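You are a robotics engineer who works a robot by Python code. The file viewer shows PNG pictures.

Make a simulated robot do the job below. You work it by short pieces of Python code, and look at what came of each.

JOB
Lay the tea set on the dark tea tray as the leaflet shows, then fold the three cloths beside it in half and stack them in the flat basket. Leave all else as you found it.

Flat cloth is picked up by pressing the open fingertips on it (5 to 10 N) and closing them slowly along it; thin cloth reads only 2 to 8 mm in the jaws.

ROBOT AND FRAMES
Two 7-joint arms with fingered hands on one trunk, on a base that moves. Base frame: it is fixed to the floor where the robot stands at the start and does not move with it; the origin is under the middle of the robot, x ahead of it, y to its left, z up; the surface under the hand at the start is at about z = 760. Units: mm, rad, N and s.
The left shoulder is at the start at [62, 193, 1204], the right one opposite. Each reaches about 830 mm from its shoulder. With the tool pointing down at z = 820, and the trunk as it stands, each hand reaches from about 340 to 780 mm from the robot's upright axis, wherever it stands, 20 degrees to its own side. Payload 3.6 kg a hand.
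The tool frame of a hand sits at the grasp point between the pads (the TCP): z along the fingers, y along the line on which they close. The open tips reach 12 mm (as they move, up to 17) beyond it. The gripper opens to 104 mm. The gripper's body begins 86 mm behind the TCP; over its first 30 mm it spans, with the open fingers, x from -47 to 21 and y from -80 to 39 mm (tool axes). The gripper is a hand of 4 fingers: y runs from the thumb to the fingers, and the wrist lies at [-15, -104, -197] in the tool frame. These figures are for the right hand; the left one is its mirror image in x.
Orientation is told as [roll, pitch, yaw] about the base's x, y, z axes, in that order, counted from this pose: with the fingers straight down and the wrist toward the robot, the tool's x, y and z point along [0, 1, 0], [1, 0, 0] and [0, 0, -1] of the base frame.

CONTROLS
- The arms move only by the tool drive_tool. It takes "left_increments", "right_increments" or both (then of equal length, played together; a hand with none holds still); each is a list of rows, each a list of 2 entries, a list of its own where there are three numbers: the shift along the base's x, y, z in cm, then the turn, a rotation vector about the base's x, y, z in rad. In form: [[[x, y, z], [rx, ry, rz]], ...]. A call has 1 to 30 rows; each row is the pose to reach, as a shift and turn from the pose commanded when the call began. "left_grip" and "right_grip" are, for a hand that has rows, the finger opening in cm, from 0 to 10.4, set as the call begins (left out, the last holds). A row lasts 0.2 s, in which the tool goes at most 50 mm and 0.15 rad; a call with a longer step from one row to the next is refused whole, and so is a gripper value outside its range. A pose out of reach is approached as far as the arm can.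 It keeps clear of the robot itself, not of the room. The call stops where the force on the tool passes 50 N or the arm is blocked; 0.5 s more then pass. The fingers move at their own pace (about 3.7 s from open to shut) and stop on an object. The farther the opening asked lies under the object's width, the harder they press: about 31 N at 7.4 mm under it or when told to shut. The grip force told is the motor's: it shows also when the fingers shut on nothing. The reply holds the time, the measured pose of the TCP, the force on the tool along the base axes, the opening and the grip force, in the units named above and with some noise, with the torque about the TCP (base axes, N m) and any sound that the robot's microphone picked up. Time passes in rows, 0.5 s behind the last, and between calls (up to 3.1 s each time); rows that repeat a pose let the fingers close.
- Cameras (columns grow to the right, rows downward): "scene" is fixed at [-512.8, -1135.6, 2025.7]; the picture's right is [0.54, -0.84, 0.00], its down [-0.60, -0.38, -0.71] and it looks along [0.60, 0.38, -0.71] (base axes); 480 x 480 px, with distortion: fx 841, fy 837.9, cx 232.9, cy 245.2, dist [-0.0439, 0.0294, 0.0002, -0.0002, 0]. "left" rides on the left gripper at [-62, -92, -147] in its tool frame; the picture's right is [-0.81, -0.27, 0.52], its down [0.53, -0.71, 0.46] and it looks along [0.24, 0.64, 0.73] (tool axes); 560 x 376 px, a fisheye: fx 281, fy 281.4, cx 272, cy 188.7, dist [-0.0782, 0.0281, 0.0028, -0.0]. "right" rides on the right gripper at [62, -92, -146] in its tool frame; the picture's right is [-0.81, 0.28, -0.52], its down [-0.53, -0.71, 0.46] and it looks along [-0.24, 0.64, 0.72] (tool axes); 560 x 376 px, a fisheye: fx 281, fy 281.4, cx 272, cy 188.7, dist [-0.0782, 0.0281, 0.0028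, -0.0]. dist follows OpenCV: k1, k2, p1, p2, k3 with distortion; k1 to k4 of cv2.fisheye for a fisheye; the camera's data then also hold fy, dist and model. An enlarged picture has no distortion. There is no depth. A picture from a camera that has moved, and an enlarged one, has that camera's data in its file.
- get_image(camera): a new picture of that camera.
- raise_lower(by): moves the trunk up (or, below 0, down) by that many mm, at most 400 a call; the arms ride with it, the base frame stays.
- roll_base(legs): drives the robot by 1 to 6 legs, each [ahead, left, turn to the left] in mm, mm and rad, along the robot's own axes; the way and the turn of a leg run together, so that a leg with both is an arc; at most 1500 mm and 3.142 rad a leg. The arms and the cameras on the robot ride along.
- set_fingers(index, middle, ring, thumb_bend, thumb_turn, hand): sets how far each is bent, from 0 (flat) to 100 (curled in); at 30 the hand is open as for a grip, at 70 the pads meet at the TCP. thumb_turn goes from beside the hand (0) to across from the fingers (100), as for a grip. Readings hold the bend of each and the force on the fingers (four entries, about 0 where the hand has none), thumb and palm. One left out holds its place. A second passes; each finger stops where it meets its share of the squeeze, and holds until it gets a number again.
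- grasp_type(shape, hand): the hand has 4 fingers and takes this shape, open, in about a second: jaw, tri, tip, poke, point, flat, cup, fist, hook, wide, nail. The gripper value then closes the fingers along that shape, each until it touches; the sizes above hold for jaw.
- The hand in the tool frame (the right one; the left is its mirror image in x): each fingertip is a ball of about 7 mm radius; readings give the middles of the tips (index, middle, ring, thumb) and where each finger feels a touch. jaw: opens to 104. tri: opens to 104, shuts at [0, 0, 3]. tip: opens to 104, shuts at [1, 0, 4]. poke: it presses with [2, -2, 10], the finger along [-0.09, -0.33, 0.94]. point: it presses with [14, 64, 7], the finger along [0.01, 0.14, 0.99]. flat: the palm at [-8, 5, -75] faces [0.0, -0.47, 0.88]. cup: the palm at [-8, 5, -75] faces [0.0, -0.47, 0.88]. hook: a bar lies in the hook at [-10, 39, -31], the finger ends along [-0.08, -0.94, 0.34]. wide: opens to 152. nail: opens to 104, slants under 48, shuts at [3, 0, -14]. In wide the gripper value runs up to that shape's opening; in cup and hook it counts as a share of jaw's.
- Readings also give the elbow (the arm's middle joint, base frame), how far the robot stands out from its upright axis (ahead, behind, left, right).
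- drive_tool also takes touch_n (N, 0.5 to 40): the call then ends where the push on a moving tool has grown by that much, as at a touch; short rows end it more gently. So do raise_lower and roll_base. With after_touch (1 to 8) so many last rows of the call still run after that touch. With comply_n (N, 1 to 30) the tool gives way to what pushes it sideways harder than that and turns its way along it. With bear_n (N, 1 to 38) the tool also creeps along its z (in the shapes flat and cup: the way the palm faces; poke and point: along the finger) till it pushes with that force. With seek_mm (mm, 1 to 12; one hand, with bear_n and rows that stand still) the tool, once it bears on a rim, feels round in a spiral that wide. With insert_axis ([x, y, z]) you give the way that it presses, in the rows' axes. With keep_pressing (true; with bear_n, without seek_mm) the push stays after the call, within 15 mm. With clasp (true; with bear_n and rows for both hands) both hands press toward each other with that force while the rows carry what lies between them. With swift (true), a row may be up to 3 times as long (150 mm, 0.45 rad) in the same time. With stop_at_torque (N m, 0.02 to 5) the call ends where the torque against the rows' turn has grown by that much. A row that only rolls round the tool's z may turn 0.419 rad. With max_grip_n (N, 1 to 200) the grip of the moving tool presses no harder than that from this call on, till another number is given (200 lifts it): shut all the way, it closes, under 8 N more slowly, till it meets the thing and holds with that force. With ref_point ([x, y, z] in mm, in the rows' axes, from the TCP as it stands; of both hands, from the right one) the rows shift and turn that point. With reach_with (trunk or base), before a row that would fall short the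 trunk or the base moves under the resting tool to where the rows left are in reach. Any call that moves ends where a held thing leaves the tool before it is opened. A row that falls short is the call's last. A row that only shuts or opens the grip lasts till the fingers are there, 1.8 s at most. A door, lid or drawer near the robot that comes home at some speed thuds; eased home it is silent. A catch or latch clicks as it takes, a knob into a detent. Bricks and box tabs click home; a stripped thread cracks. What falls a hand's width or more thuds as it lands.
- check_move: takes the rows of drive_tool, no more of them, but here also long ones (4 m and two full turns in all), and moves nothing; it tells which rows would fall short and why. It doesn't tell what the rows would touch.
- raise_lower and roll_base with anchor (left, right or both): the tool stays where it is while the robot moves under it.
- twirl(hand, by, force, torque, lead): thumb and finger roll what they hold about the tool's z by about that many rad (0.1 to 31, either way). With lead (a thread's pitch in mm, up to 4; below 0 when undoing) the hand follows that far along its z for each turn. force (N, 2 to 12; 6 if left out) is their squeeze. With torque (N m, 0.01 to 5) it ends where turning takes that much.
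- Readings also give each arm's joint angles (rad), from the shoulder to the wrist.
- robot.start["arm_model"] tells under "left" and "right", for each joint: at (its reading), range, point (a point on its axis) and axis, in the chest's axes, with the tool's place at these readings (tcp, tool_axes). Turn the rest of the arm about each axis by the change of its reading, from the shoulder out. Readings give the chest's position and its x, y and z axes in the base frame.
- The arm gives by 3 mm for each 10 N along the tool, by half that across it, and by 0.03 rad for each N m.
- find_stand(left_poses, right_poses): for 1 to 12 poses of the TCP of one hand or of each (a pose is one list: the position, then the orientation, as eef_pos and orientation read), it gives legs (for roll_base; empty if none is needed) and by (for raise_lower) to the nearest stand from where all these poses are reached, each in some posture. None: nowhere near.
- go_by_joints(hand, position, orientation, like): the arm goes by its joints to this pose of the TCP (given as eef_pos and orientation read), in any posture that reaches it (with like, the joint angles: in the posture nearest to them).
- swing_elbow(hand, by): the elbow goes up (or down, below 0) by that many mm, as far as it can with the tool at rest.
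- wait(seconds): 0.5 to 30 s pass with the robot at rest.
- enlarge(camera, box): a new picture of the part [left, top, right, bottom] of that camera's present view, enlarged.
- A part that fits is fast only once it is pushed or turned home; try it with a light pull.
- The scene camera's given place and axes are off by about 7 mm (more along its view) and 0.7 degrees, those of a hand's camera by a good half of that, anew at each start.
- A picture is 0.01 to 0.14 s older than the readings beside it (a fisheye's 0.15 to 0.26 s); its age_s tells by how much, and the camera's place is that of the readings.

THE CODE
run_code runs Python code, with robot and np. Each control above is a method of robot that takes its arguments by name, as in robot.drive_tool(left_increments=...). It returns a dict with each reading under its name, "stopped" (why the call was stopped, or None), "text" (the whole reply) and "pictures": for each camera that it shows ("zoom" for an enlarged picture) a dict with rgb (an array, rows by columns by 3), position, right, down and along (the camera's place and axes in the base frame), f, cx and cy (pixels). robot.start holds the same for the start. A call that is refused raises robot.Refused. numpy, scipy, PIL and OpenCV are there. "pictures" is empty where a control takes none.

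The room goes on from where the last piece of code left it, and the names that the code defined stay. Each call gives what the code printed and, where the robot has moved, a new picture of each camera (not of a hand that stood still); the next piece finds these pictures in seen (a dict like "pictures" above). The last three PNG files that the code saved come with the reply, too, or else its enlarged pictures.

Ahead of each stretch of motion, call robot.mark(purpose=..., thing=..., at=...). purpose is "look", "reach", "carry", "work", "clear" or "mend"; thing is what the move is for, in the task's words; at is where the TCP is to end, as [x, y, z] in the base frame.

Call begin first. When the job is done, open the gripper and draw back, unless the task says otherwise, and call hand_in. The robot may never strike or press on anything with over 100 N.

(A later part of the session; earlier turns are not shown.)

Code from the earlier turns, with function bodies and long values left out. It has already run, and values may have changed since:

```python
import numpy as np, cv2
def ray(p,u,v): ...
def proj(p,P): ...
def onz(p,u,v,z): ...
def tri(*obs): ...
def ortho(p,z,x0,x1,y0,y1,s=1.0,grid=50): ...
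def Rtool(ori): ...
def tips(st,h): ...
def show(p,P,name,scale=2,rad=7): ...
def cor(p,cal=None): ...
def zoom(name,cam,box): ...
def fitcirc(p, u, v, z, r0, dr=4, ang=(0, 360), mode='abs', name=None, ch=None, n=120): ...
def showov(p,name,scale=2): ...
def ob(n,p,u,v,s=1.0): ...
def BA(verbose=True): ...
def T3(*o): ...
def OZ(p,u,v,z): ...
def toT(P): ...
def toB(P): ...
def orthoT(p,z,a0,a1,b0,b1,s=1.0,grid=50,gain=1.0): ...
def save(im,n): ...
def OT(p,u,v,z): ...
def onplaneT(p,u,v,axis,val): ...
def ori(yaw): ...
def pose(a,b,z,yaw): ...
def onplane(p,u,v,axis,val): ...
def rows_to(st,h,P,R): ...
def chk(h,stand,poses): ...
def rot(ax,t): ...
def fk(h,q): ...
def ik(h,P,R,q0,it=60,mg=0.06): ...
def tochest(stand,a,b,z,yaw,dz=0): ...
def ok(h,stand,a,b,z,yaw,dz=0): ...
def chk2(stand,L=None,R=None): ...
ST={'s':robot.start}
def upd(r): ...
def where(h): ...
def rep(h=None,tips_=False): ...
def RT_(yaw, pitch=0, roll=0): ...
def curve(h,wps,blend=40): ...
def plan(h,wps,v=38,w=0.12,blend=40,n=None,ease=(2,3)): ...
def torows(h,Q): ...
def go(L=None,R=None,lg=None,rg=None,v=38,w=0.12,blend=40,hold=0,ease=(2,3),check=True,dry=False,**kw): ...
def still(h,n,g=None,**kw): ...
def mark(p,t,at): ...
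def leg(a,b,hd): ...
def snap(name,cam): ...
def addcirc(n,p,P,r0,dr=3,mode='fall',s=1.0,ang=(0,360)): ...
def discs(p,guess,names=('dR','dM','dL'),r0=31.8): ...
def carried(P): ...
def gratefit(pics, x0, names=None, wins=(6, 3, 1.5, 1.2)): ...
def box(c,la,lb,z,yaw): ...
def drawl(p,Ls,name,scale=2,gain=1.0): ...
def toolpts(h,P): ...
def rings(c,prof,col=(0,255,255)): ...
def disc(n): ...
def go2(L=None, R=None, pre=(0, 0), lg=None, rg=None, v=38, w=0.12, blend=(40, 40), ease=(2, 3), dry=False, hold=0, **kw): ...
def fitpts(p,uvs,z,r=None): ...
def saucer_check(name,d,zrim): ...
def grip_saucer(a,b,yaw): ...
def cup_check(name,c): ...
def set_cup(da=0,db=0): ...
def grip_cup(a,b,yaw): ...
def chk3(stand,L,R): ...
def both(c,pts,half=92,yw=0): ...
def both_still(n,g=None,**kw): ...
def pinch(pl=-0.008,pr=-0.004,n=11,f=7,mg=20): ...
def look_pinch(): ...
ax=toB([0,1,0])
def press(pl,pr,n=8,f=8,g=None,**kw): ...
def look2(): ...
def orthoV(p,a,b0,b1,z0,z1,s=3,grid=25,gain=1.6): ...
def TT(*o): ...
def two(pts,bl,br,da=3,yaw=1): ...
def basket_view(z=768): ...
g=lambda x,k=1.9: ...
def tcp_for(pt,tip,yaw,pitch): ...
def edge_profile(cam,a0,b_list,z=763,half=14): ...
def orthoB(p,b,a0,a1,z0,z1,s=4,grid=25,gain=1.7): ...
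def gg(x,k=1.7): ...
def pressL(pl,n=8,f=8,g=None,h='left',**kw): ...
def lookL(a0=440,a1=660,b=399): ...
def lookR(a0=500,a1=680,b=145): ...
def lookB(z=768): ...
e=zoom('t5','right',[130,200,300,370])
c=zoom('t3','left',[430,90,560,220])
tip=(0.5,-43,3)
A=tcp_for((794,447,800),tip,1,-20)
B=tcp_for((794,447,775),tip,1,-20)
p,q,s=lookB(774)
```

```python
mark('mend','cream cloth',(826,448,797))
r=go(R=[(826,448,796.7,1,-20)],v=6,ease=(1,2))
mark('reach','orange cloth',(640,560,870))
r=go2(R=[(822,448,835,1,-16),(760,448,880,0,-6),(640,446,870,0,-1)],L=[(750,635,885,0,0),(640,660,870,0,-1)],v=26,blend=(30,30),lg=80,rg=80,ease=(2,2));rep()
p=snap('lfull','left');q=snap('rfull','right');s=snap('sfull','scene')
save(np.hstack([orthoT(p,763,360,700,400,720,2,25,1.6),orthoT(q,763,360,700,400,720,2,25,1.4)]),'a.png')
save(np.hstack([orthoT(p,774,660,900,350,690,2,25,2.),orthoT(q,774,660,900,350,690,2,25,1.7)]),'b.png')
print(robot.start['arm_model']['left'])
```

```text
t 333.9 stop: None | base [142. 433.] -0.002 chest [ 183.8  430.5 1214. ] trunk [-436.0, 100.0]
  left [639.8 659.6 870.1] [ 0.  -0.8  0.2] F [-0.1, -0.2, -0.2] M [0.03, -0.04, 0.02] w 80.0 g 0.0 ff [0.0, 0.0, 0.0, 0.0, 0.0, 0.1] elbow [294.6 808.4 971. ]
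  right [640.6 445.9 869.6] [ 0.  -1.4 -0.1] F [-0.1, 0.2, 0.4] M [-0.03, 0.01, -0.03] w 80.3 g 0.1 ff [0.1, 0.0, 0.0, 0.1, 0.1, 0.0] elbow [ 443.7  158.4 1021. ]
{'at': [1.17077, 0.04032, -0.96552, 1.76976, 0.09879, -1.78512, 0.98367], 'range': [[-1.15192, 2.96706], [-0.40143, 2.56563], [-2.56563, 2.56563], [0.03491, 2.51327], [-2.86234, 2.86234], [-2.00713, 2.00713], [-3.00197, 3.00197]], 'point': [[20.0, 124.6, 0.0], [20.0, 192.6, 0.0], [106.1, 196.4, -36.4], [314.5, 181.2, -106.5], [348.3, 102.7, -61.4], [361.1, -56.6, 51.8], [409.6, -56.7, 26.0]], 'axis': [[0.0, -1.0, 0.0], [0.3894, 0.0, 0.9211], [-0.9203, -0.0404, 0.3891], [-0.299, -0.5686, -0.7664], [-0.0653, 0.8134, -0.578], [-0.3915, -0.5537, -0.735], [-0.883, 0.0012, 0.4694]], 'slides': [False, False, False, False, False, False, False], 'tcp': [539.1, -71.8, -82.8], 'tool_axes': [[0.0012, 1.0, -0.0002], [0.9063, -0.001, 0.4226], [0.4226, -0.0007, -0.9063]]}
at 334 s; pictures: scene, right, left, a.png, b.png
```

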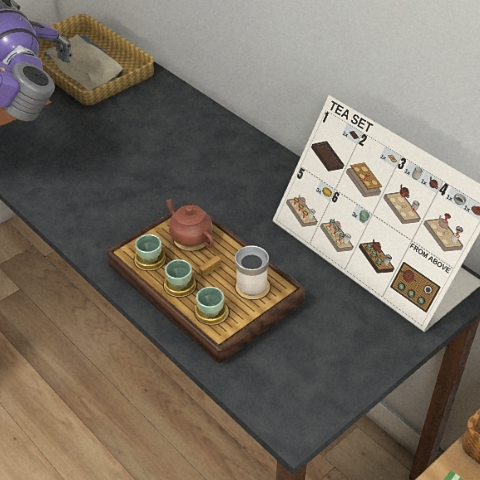

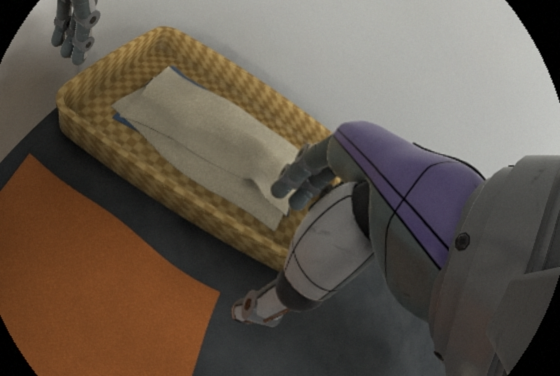

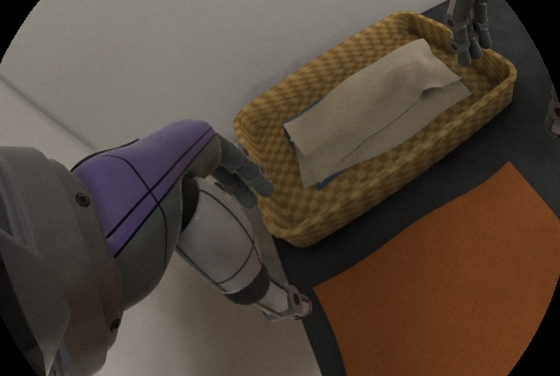

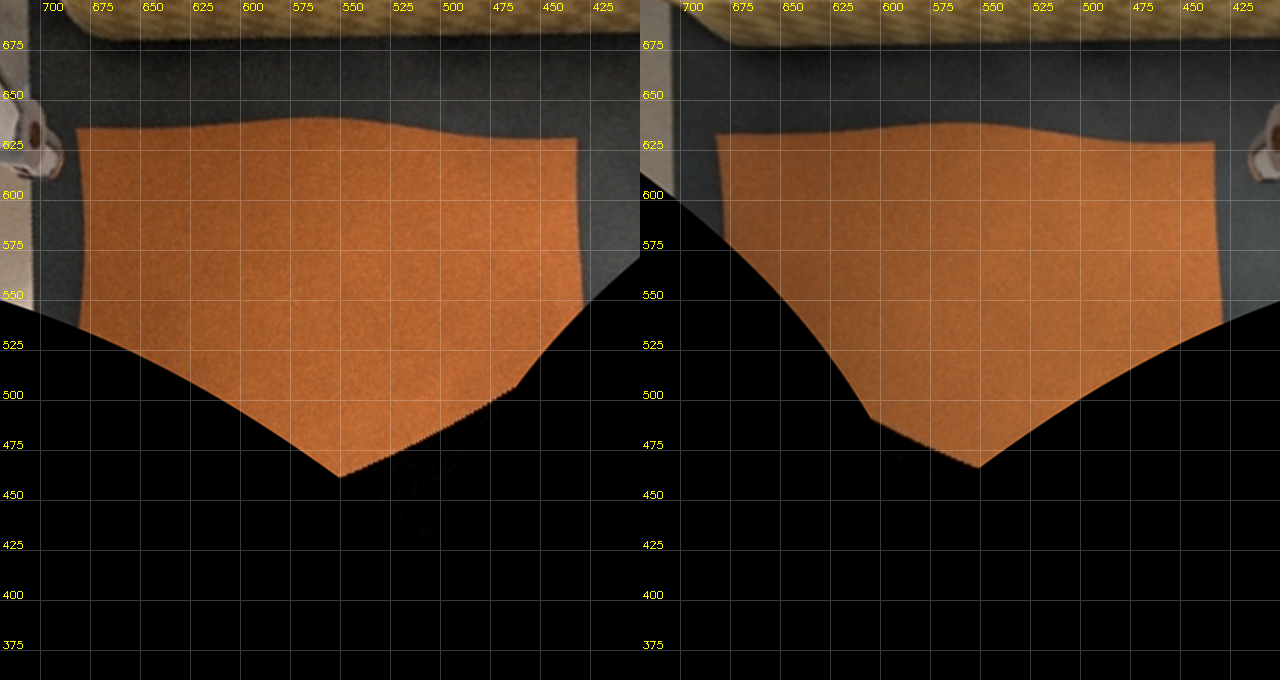

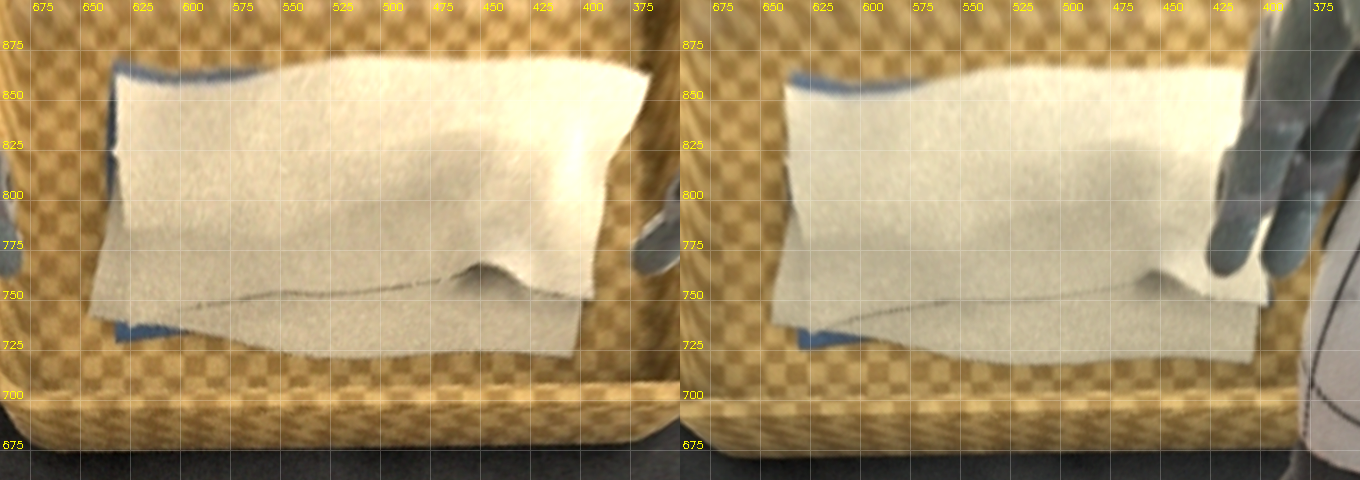

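```python
mark('reach','orange cloth',(529,553,790))
Lw=[(560,662,830,0,-1.6),(531,662,792,0,-1.8)];Rw=[(558,444,830,0,-1.2),(527,444,792,0,-1.2)]
go2(L=Lw,R=Rw,v=22,blend=(25,25),dry=True)
r=go2(L=Lw,R=Rw,v=22,blend=(25,25));rep(tips_=True)
p=snap('lfull','left');q=snap('rfull','right')
save(np.hstack([orthoT(p,763,360,680,400,720,2,25,1.6),orthoT(q,763,360,680,400,720,2,25,1.4)]),'a.png')
```

```text
9 rows ['every row is in reach']
t 336.2 stop: None | base [142. 433.] -0.002 chest [ 183.7  430.6 1214.1] trunk [-436.0, 100.0]
  left [531.3 662.5 791.5] [-0.1 -1.6 -0.2] F [0.1, -0.1, -0.3] M [0.02, 0.0, 0.02] w 80.0 g 0.1 ff [0.0, 0.0, 0.0, 0.0, 0.1, 0.0] elbow [176. 831. 972.]
   tips [[-6.5, 47.1, 4.3], [11.5, 46.8, 4.2], [27.9, 48.6, -0.5], [-0.2, -47.7, 3.3]] q [0.209, 0.754, -0.274, 2.234, 0.225, -1.152, 0.674]
  right [526.7 444.1 791.7] [-0.2 -1.1 -0.1] F [0.2, 0.3, 0.4] M [-0.05, 0.05, -0.04] w 80.3 g 0.0 ff [0.1, 0.0, 0.0, 0.1, 0.1, 0.0] elbow [391.  142.5 974. ]
   tips [[5.8, 46.9, 4.4], [-11.3, 47.4, 3.7], [-28.1, 46.7, -0.5], [-1.1, -47.8, 3.5]] q [1.103, 0.407, -1.457, 2.049, 0.049, -1.651, 1.473]
at 336 s; pictures: scene, right, left, a.png
```

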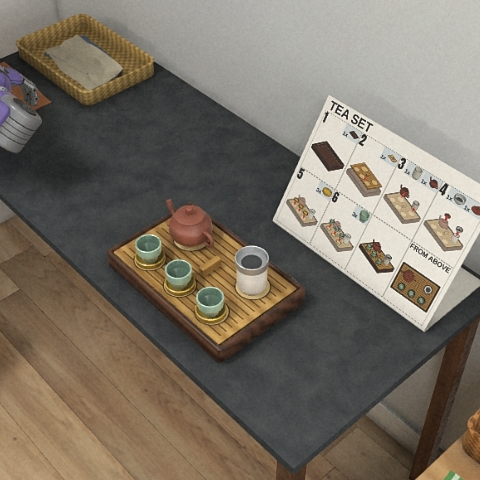

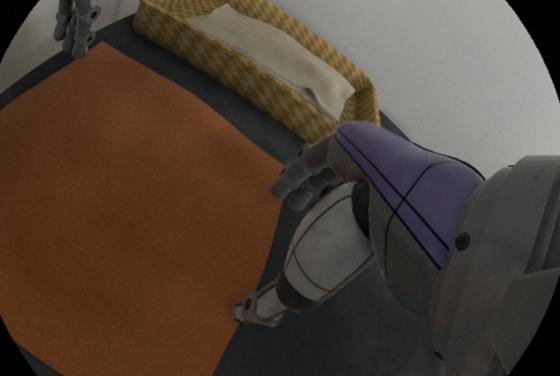

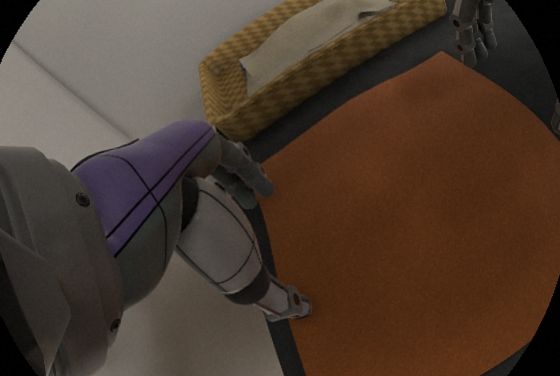

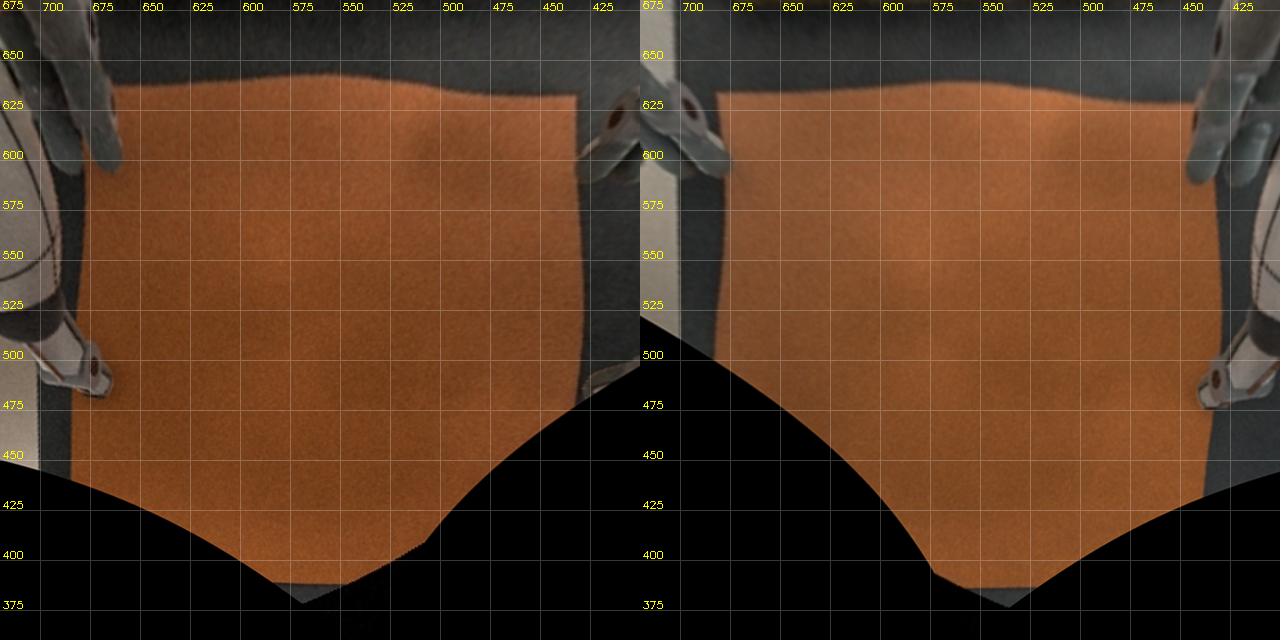

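```python
mark('reach','orange cloth',(525,554,773))
r=go(L=[(527,661,779,0,-1.6)],R=[(523,448,779,0,-1.2)],v=8,ease=(1,2))
r=go(L=[(527,661,773.5,0,-1.6)],R=[(523,448,773.5,0,-1.2)],v=3,ease=(1,1),touch_n=5);rep()
mark('work','orange cloth',(525,554,772))
r=press(0,0,n=5,f=8)
```

```text
t 338.0 stop: None | base [142. 433.] -0.002 chest [ 183.6  430.4 1214.2] trunk [-436.0, 100.0]
  left [527.1 660.9 773.9] [-0.1 -1.6  0.1] F [-0.1, -0.1, 0.1] M [0.01, -0.03, 0.02] w 80.0 g 0.0 ff [0.0, 0.0, 0.0, 0.1, 0.0, 0.1] elbow [168.4 824.7 968. ]
  right [523.3 448.  773.6] [ 0.2 -1.4 -0.1] F [0.2, 0.2, 2.2] M [-0.03, 0.1, -0.02] w 80.3 g 0.0 ff [0.1, 0.0, 0.0, 0.0, 0.0, 0.1] elbow [384.1 144.7 967. ]
t 339.5 stop: None | base [142. 433.] -0.002 chest [ 183.1  430.2 1214.2] trunk [-436.0, 100.0]
  left [527.5 660.9 772.2] [-0.1 -1.3  0.1] F [-0.5, -0.9, 8.5] M [0.15, 0.34, 0.08] w 77.7 g 0.0 ff [0.0, 0.0, 0.0, 0.0, 0.1, 0.0] elbow [170.6 824.3 967. ]
   tips [[-6.5, 47.1, 4.3], [11.9, 48.0, 2.3], [27.9, 48.6, -0.5], [0.0, -48.6, 3.5]] q [0.192, 0.728, -0.293, 2.187, 0.188, -1.107, 0.674]
  right [523.  448.3 772.5] [ 0.3 -0.9 -0.1] F [-0.6, -0.4, 7.0] M [-0.01, 0.26, -0.01] w 78.9 g 0.1 ff [0.0, 0.0, 0.0, 0.0, 0.1, 0.0] elbow [384.1 144.7 967. ]
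   tips [[5.8, 46.9, 4.4], [-11.3, 47.4, 3.7], [-28.1, 46.7, -0.5], [-1.1, -47.8, 3.5]] q [1.072, 0.398, -1.471, 1.998, 0.016, -1.6, 1.487]
left mean [-0.08, -0.58, 6.94] centre of push ahead mm -43.3
right mean [-0.02, -0.34, 6.36] centre of push ahead mm -35.4
at 340 s; pictures: scene, right, left
```

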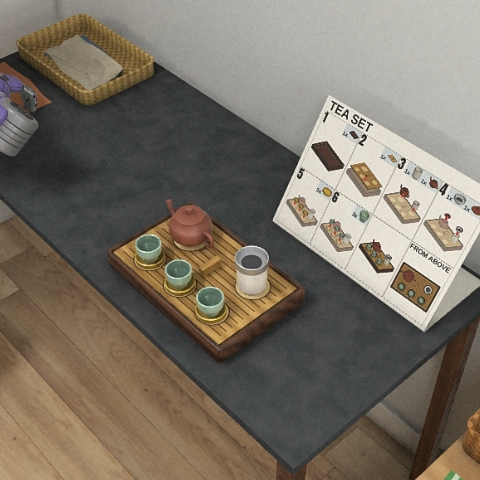

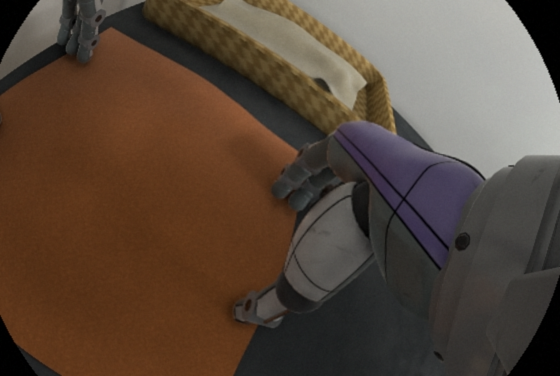

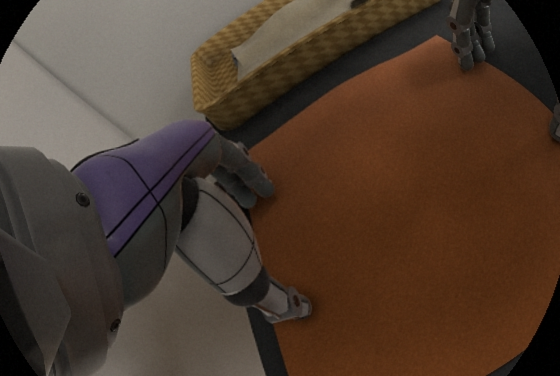

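```python
r=press(0.012,0.009,n=3,f=8)
r=press(0,0,n=5,f=8,g=54)
def lookO():
    p=snap('lfull','left');q=snap('rfull','right');b=zoom('t2','right',[0,0,150,150]);c=zoom('t3','left',[410,0,560,150])
    save(np.hstack([orthoT(p,763,380,660,400,720,2,25,1.9),orthoT(q,763,380,660,400,720,2,25,1.7)]),'a.png')
    save(np.vstack([np.hstack([gg(b,1.7),gg(c,2.1)]),np.hstack([cv2.resize(orthoB(q,681,440,620,745,810,4,25,1.8),(560,202)),cv2.resize(orthoB(p,430,440,620,745,810,4,25,2.1),(560,202))])]),'b.png');return p,q
p,q=lookO()
```

```text
t 340.6 stop: None | base [141.9 433. ] -0.002 chest [ 182.9  430.1 1214.2] trunk [-436.0, 100.0]
  left [527.8 661.  772.2] [-0.1 -1.2  0.1] F [-1.5, 0.4, 8.6] M [0.14, 0.17, 0.04] w 78.6 g 0.0 ff [0.0, 0.0, 0.1, 0.0, 0.0, 0.0] elbow [170.6 824.3 967. ]
   tips [[-6.5, 47.1, 4.3], [11.4, 46.6, 4.1], [27.9, 48.6, -0.5], [0.0, -48.6, 3.5]] q [0.195, 0.728, -0.293, 2.187, 0.19, -1.108, 0.672]
  right [523.  448.4 772.6] [ 0.3 -0.7  0.1] F [-0.5, -0.9, 6.6] M [-0.05, 0.23, 0.01] w 80.0 g 0.1 ff [0.0, 0.0, 0.0, 0.1, 0.0, 0.0] elbow [384.1 144.7 968. ]
   tips [[5.8, 46.9, 4.4], [-11.3, 47.4, 3.7], [-28.1, 46.7, -0.5], [-1.1, -47.8, 3.5]] q [1.072, 0.398, -1.468, 1.998, 0.021, -1.599, 1.484]
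left mean [-0.95, -0.05, 7.4] centre of push ahead mm -23.4
right mean [-0.29, -0.87, 8.35] centre of push ahead mm -31.5
t 342.1 stop: stopped in row 3 (right hand): the held thing left the tool; the commanded pose is now the measured one | base [142.1 433.1] -0.002 chest [ 184.4  430.3 1214.2] trunk [-437.0, 100.0]
  left [530.6 660.8 772.9] [-0.1 -1.5  0.2] F [3.2, -1.3, 5.2] M [0.05, 0.07, 0.02] w 53.9 g 0.1 ff [0.0, 0.1, 0.1, 0.0, 0.0, 0.0] elbow [171.8 823.6 967. ]
   tips [[-6.2, 39.6, 4.4], [11.0, 35.2, 3.9], [28.2, 33.9, 0.3], [0.0, -32.0, 3.7]] q [0.197, 0.726, -0.291, 2.187, 0.188, -1.107, 0.672]
  right [526.8 448.2 773.2] [ 0.4 -1.1 -0.1] F [3.3, -0.8, 7.2] M [-0.01, 0.14, -0.03] w 53.1 g 0.1 ff [0.0, 0.1, 0.1, 0.0, 0.0, 0.0] elbow [384.1 144.7 968. ]
   tips [[6.7, 38.0, 3.9], [-11.1, 35.7, 3.6], [-28.4, 34.4, -0.2], [0.3, -32.8, 3.3]] q [1.073, 0.398, -1.466, 1.997, 0.016, -1.597, 1.484]
left mean [-3.9, 0.79, 6.35] centre of push ahead mm -15.6
right mean [1.46, 0.04, 1.91] centre of push ahead mm -18.3
at 343 s; pictures: scene, right, left, a.png, b.png
```

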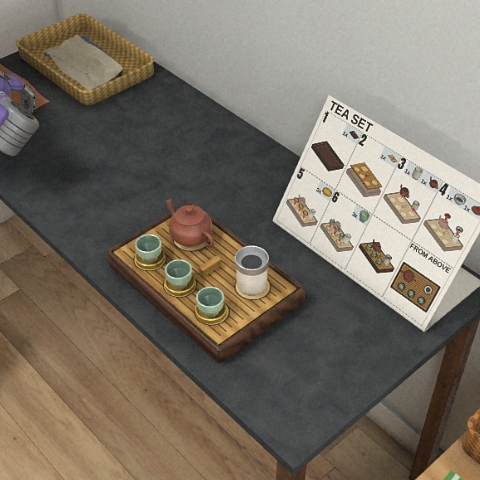

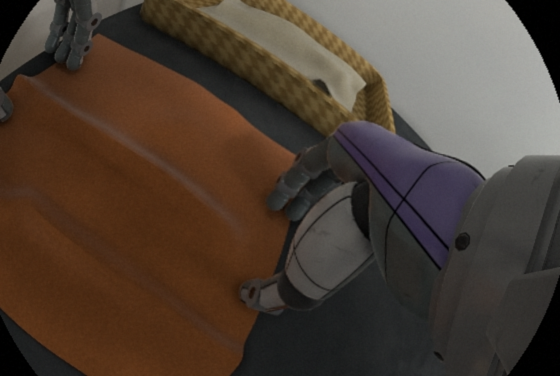

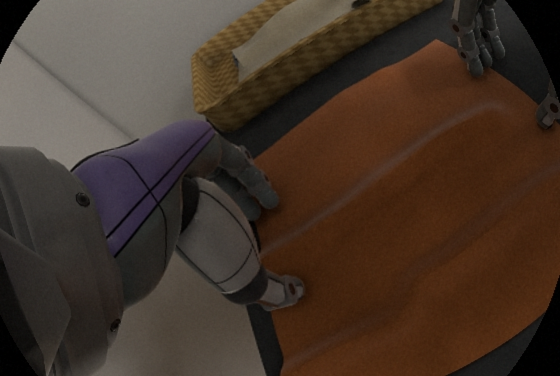

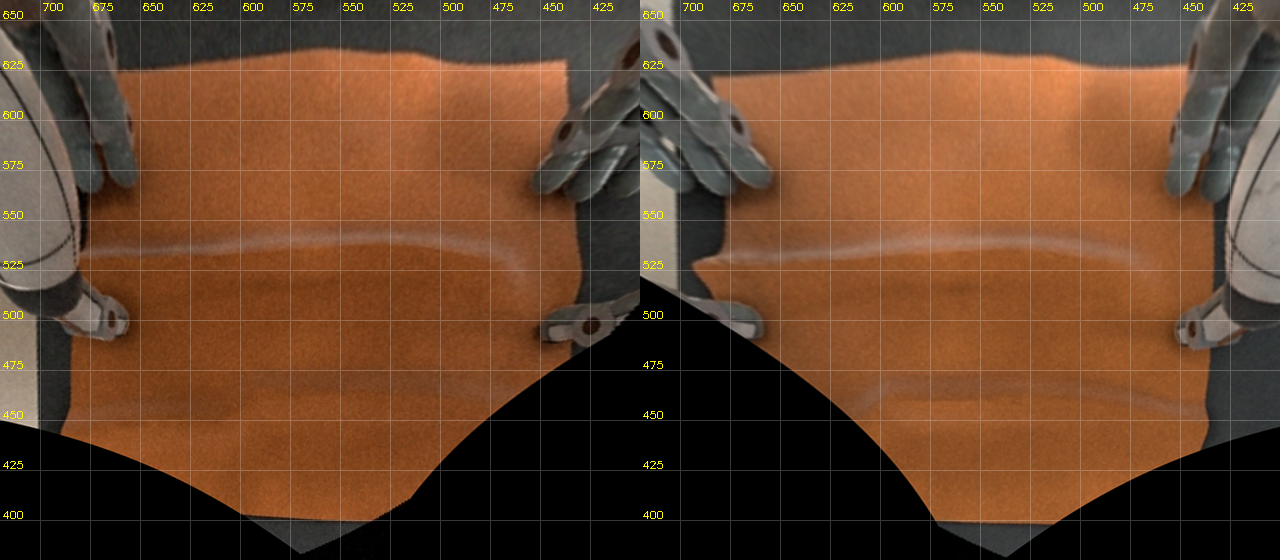

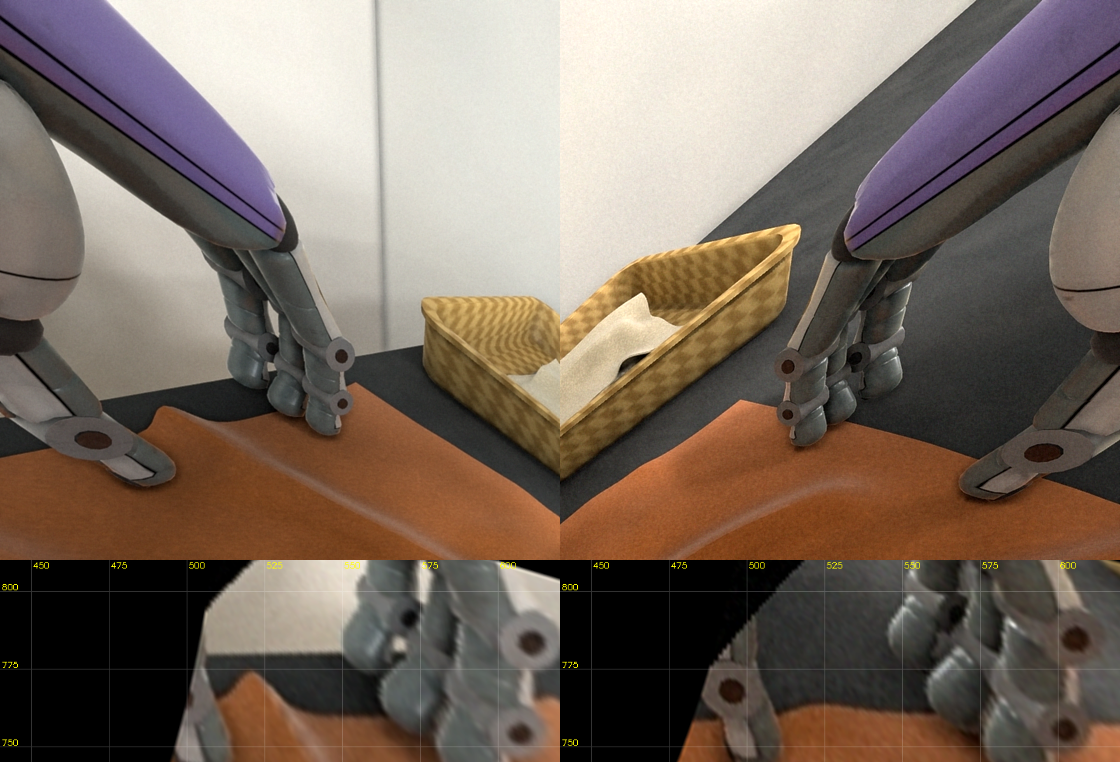

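```python
dA=toB((1,0,0))-toB((0,0,0))
def rowsP(da,pitch,n,k):
    return [[[float(x) for x in dA*da*min(1,(i+1)/k)/10],[float(x) for x in ax*pitch*min(1,(i+1)/2)]] for i in range(n)]
r=upd(robot.drive_tool(left_increments=rowsP(-8,-0.035,5,4),right_increments=rowsP(-5,0.0,5,4),left_grip=3.4,right_grip=3.4,bear_n=6));rep(None,True)
p,q=lookO()
```

```text
t 344.1 stop: None | base [142. 433.] -0.002 chest [ 183.6  430.2 1214.2] trunk [-437.0, 100.0]
  left [522.6 660.7 770.9] [ 0.  -3.8  0.2] F [2.4, 0.2, 8.8] M [-0.06, -0.11, 0.04] w 17.1 g 2.8 ff [0.1, 0.0, 0.0, 0.1, 0.0, 0.1] elbow [156.6 822.4 968. ]
   tips [[-5.0, 11.4, 3.5], [10.4, 14.0, 3.0], [28.4, 10.4, 0.8], [-0.8, -8.1, 0.0]] q [0.133, 0.719, -0.276, 2.204, 0.124, -1.049, 0.693]
  right [521.6 447.9 773.6] [ 0.4 -0.9 -0.1] F [2.8, -0.8, 5.6] M [-0.01, 0.09, -0.04] w 55.4 g 0.0 ff [0.0, 0.0, 0.0, 0.1, 0.0, 0.0] elbow [382.2 144.2 967. ]
   tips [[5.7, 34.4, 3.5], [-11.0, 34.2, 1.4], [-28.4, 34.4, -0.2], [-0.2, -34.6, 2.9]] q [1.066, 0.4, -1.468, 2.007, 0.012, -1.606, 1.485]
at 344 s; pictures: scene, right, left, a.png, b.png
```

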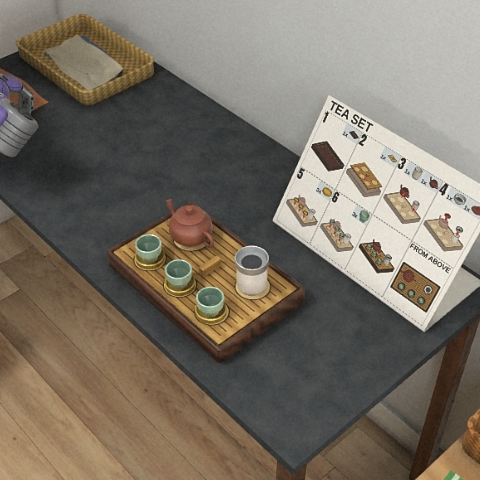

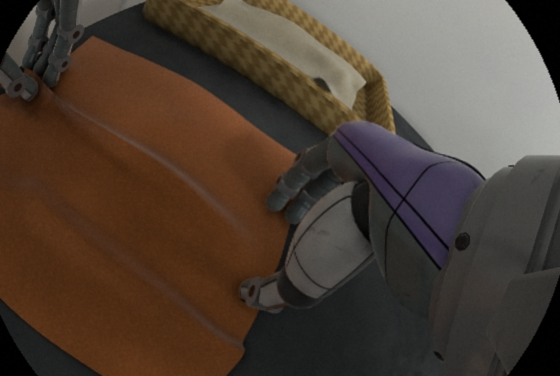

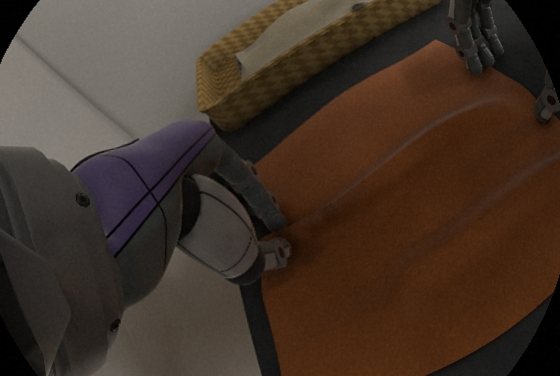

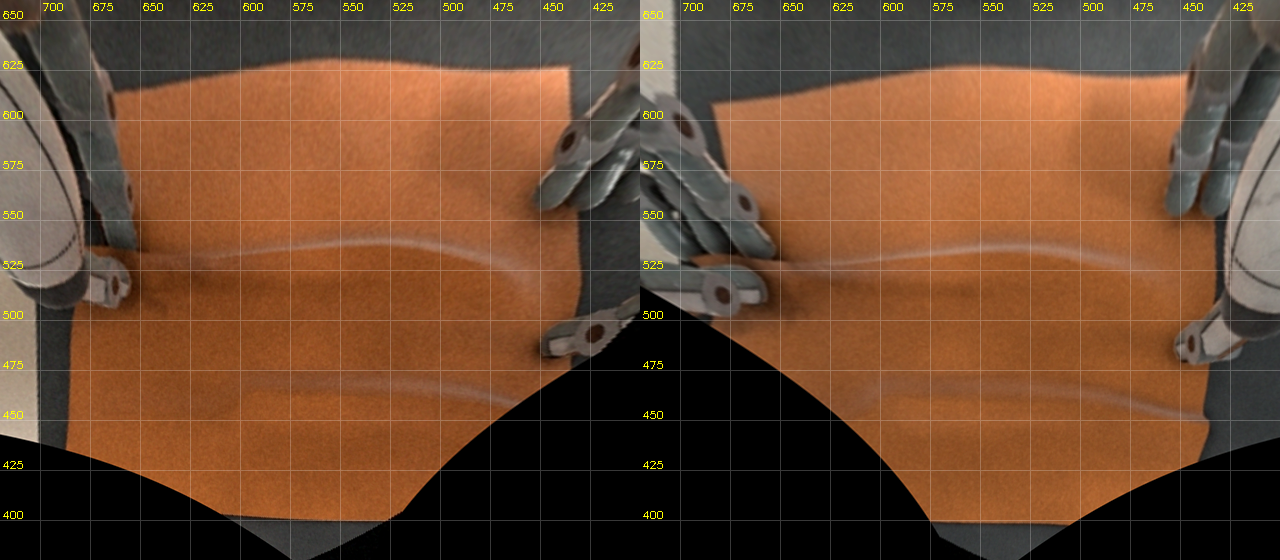

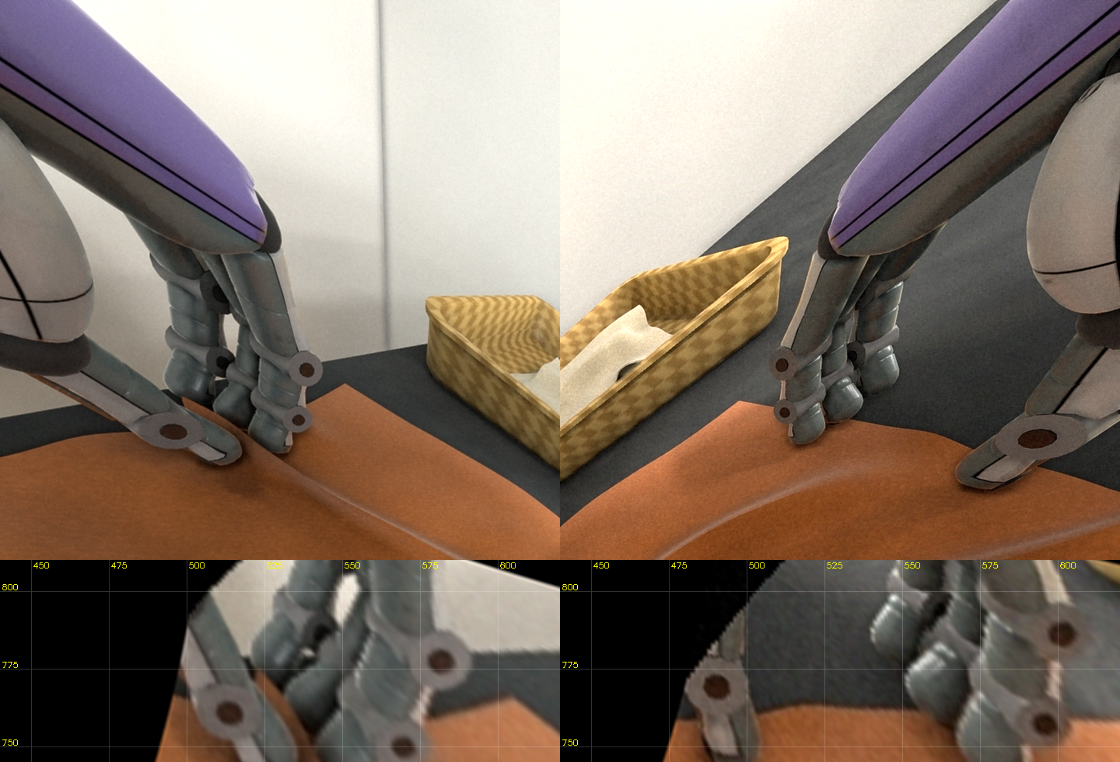

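```python
r=upd(robot.drive_tool(left_increments=rowsP(0,0.025,6,4),right_increments=rowsP(0,0.0,6,4),left_grip=0,right_grip=3.0,bear_n=6));rep(None,True)
p,q=lookO()
```

```text
t 346.1 stop: None | base [142. 433.] -0.002 chest [ 183.6  430.4 1214.2] trunk [-437.0, 100.0]
  left [522.5 660.8 772.3] [-0.3 -2.5  0.3] F [2.8, 0.3, 8.0] M [-0.13, -0.19, 0.07] w 3.8 g 30.6 ff [0.0, 0.1, 0.0, 0.1, 0.0, 0.2] elbow [160.4 823.5 968. ]
   tips [[-8.0, 11.1, 3.8], [11.3, 5.7, 2.3], [27.4, 4.5, 1.0], [-2.2, 0.0, -1.5]] q [0.15, 0.724, -0.278, 2.208, 0.154, -1.08, 0.688]
  right [521.5 447.9 773.7] [ 0.4 -0.9 -0.2] F [3.4, -1.1, 7.1] M [0.01, 0.22, -0.02] w 55.7 g 0.0 ff [0.0, 0.0, 0.0, 0.0, 0.0, 0.0] elbow [382.2 144.2 967. ]
   tips [[5.7, 34.4, 3.5], [-11.0, 34.2, 1.4], [-28.4, 34.4, -0.2], [-0.2, -34.6, 2.9]] q [1.066, 0.4, -1.468, 2.009, 0.012, -1.607, 1.485]
at 347 s; pictures: scene, left, a.png, b.png
```

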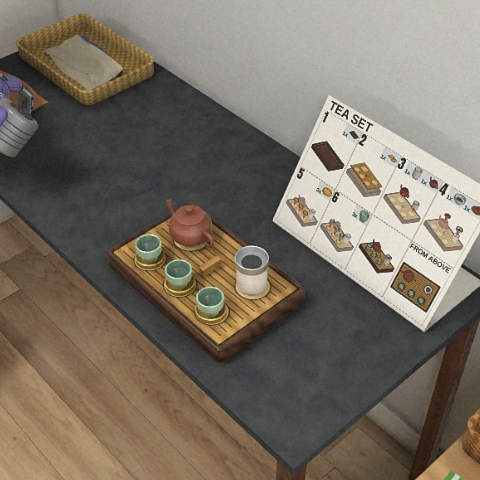

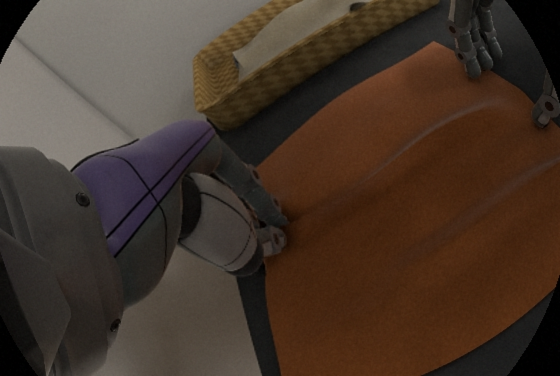

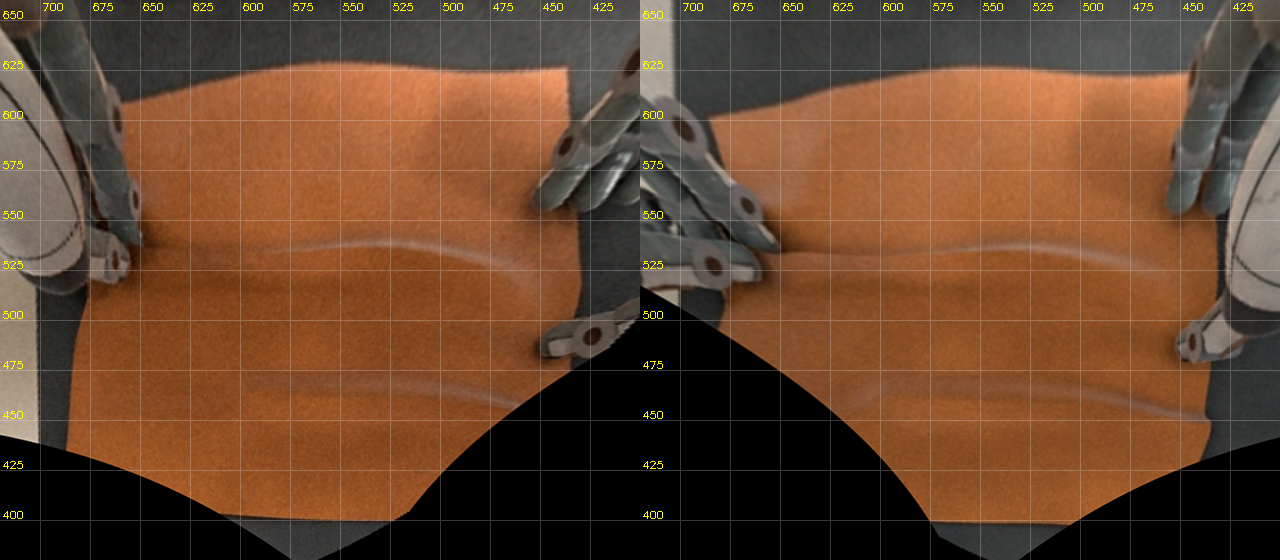

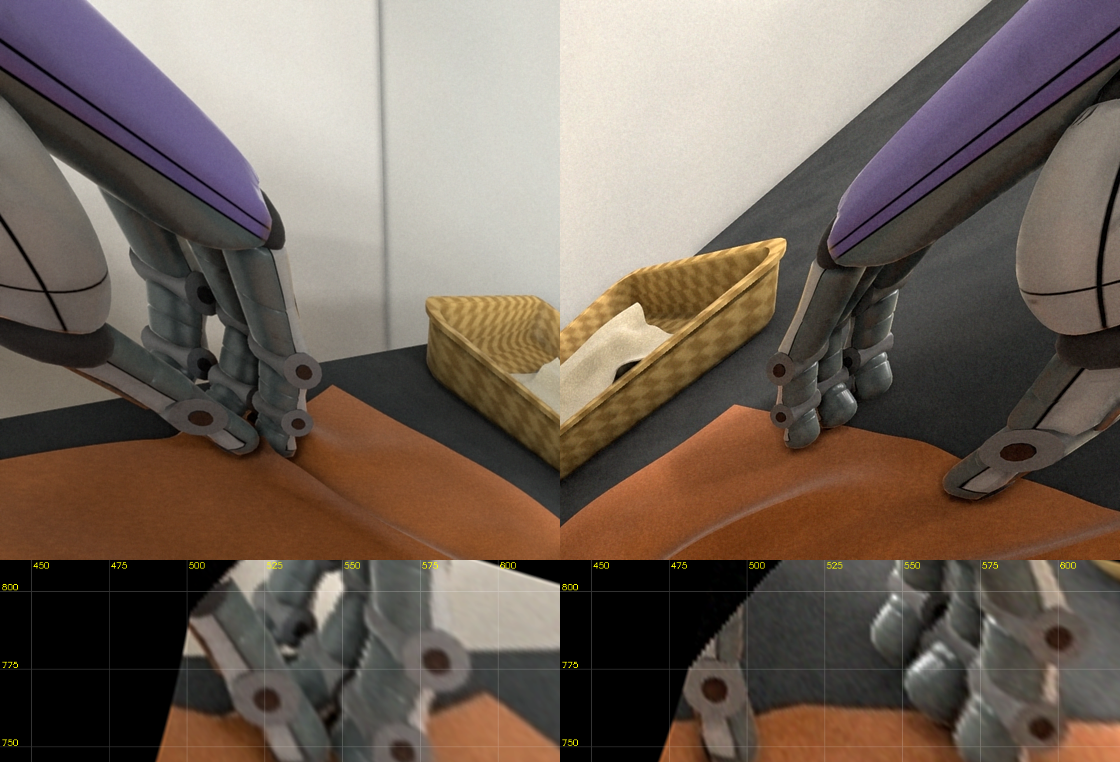

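```python
r=upd(robot.drive_tool(right_increments=rowsP(-2,0.0,10,6),right_grip=0,bear_n=7));rep(None,True)
p,q=lookO()
```

```text
t 354.0 stop: None | base [142. 433.] -0.002 chest [ 182.9  430.1 1214.1] trunk [-437.0, 100.0]
  left [521.7 659.5 773. ] [-0.4 -2.6  0.3] F [-0.1, -1.3, 10.4] M [-0.11, -0.12, 0.03] w 0.0 g 31.6 ff [0.0, 0.1, 0.1, 0.0, 0.0, 0.0] elbow [160.4 823.5 969. ]
   tips [[-7.8, 10.4, 5.2], [10.9, 6.2, 3.7], [27.8, 1.6, 1.7], [0.0, 2.1, -1.3]] q [0.15, 0.724, -0.278, 2.21, 0.157, -1.079, 0.688]
  right [517.1 448.2 771.8] [ 0.4 -1.   0.1] F [-0.4, 0.7, 5.4] M [-0.03, 0.1, -0.02] w 0.0 g 30.7 ff [0.0, 0.0, 0.1, 0.0, 0.1, 0.0] elbow [380.  144.6 965. ]
   tips [[6.2, -1.3, 2.6], [-7.5, 0.2, 0.8], [-27.8, 0.3, -0.6], [-1.2, -10.9, 0.3]] q [1.056, 0.4, -1.473, 2.012, -0.002, -1.609, 1.487]
at 354 s; pictures: scene, right, a.png, b.png
```

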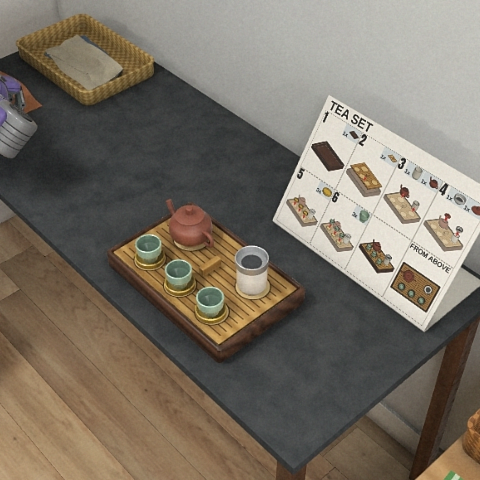

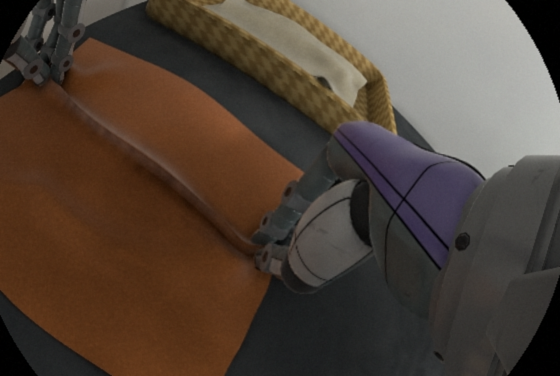

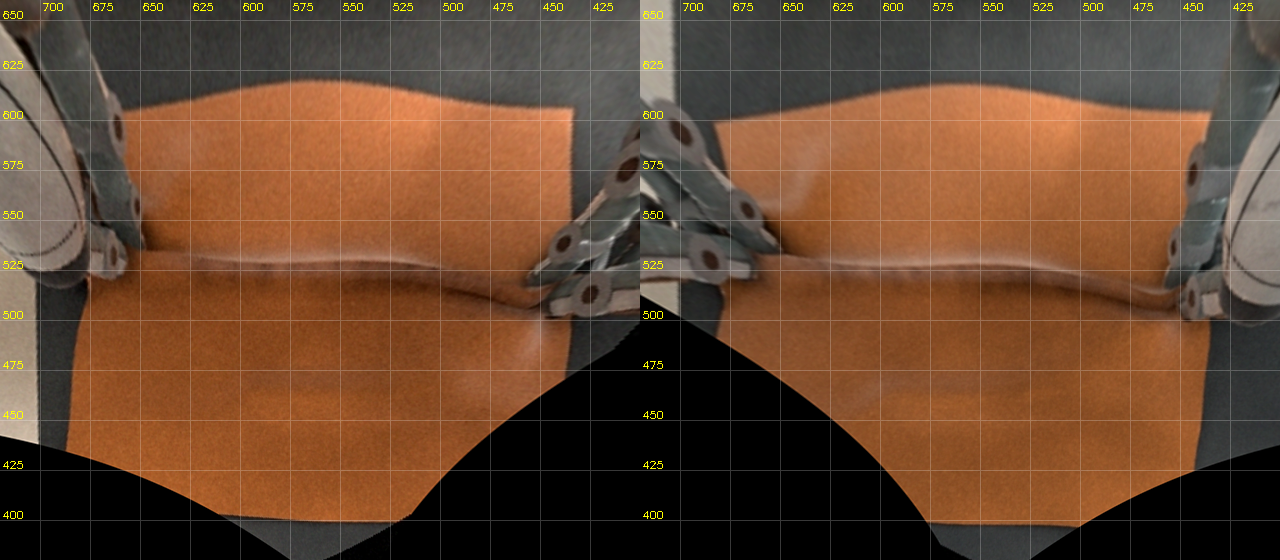

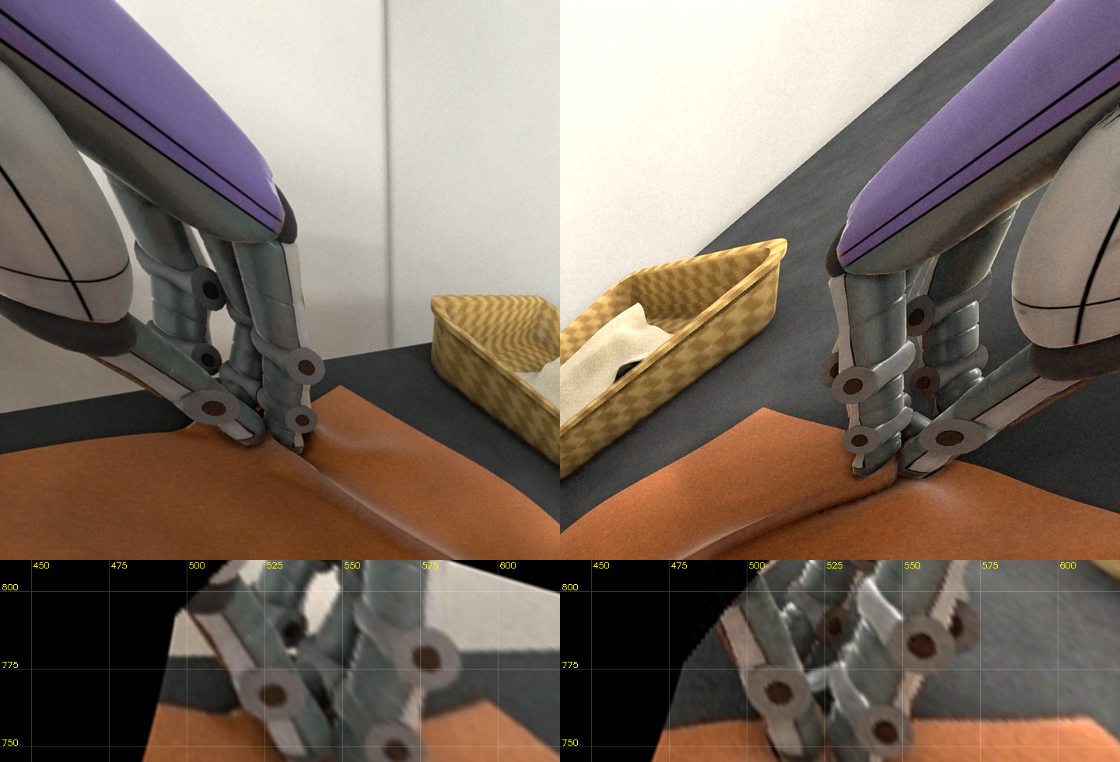

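```python
mark('work','orange cloth',(520,554,798))
r=go(L=[(521,659.5,798,0,-2)],R=[(518,448.5,798,0,-1)],v=7,hold=1);rep(tips_=True)
p,q=lookO()
```

```text
t 355.5 stop: None | base [142. 433.] -0.002 chest [ 183.7  430.5 1214.1] trunk [-437.0, 100.0]
  left [519.8 660.8 793.4] [ 0.3 -0.9 -0.3] F [-0.3, -0.5, -0.1] M [0.0, -0.02, 0.01] w 0.0 g 30.8 ff [0.1, 0.1, 0.1, 0.0, 0.1, 0.1] elbow [168.7 831.  974. ]
   tips [[-7.8, 10.4, 5.2], [10.9, 6.2, 3.7], [27.8, 1.6, 1.7], [0.0, 2.1, -1.3]] q [0.18, 0.756, -0.265, 2.269, 0.216, -1.176, 0.677]
  right [519.  448.3 795.7] [ 0.3 -1.  -0.1] F [0.0, 0.9, 0.2] M [-0.09, 0.02, -0.05] w 0.0 g 30.8 ff [0.1, 0.0, 0.0, 0.0, 0.0, 0.0] elbow [385.1 144.9 969. ]
   tips [[4.9, -0.1, 3.1], [-7.5, 0.2, 0.8], [-27.8, 0.3, -0.6], [-1.2, -10.9, 0.3]] q [1.075, 0.398, -1.44, 2.072, 0.03, -1.674, 1.459]
at 356 s; pictures: scene, right, left, a.png, b.png
```

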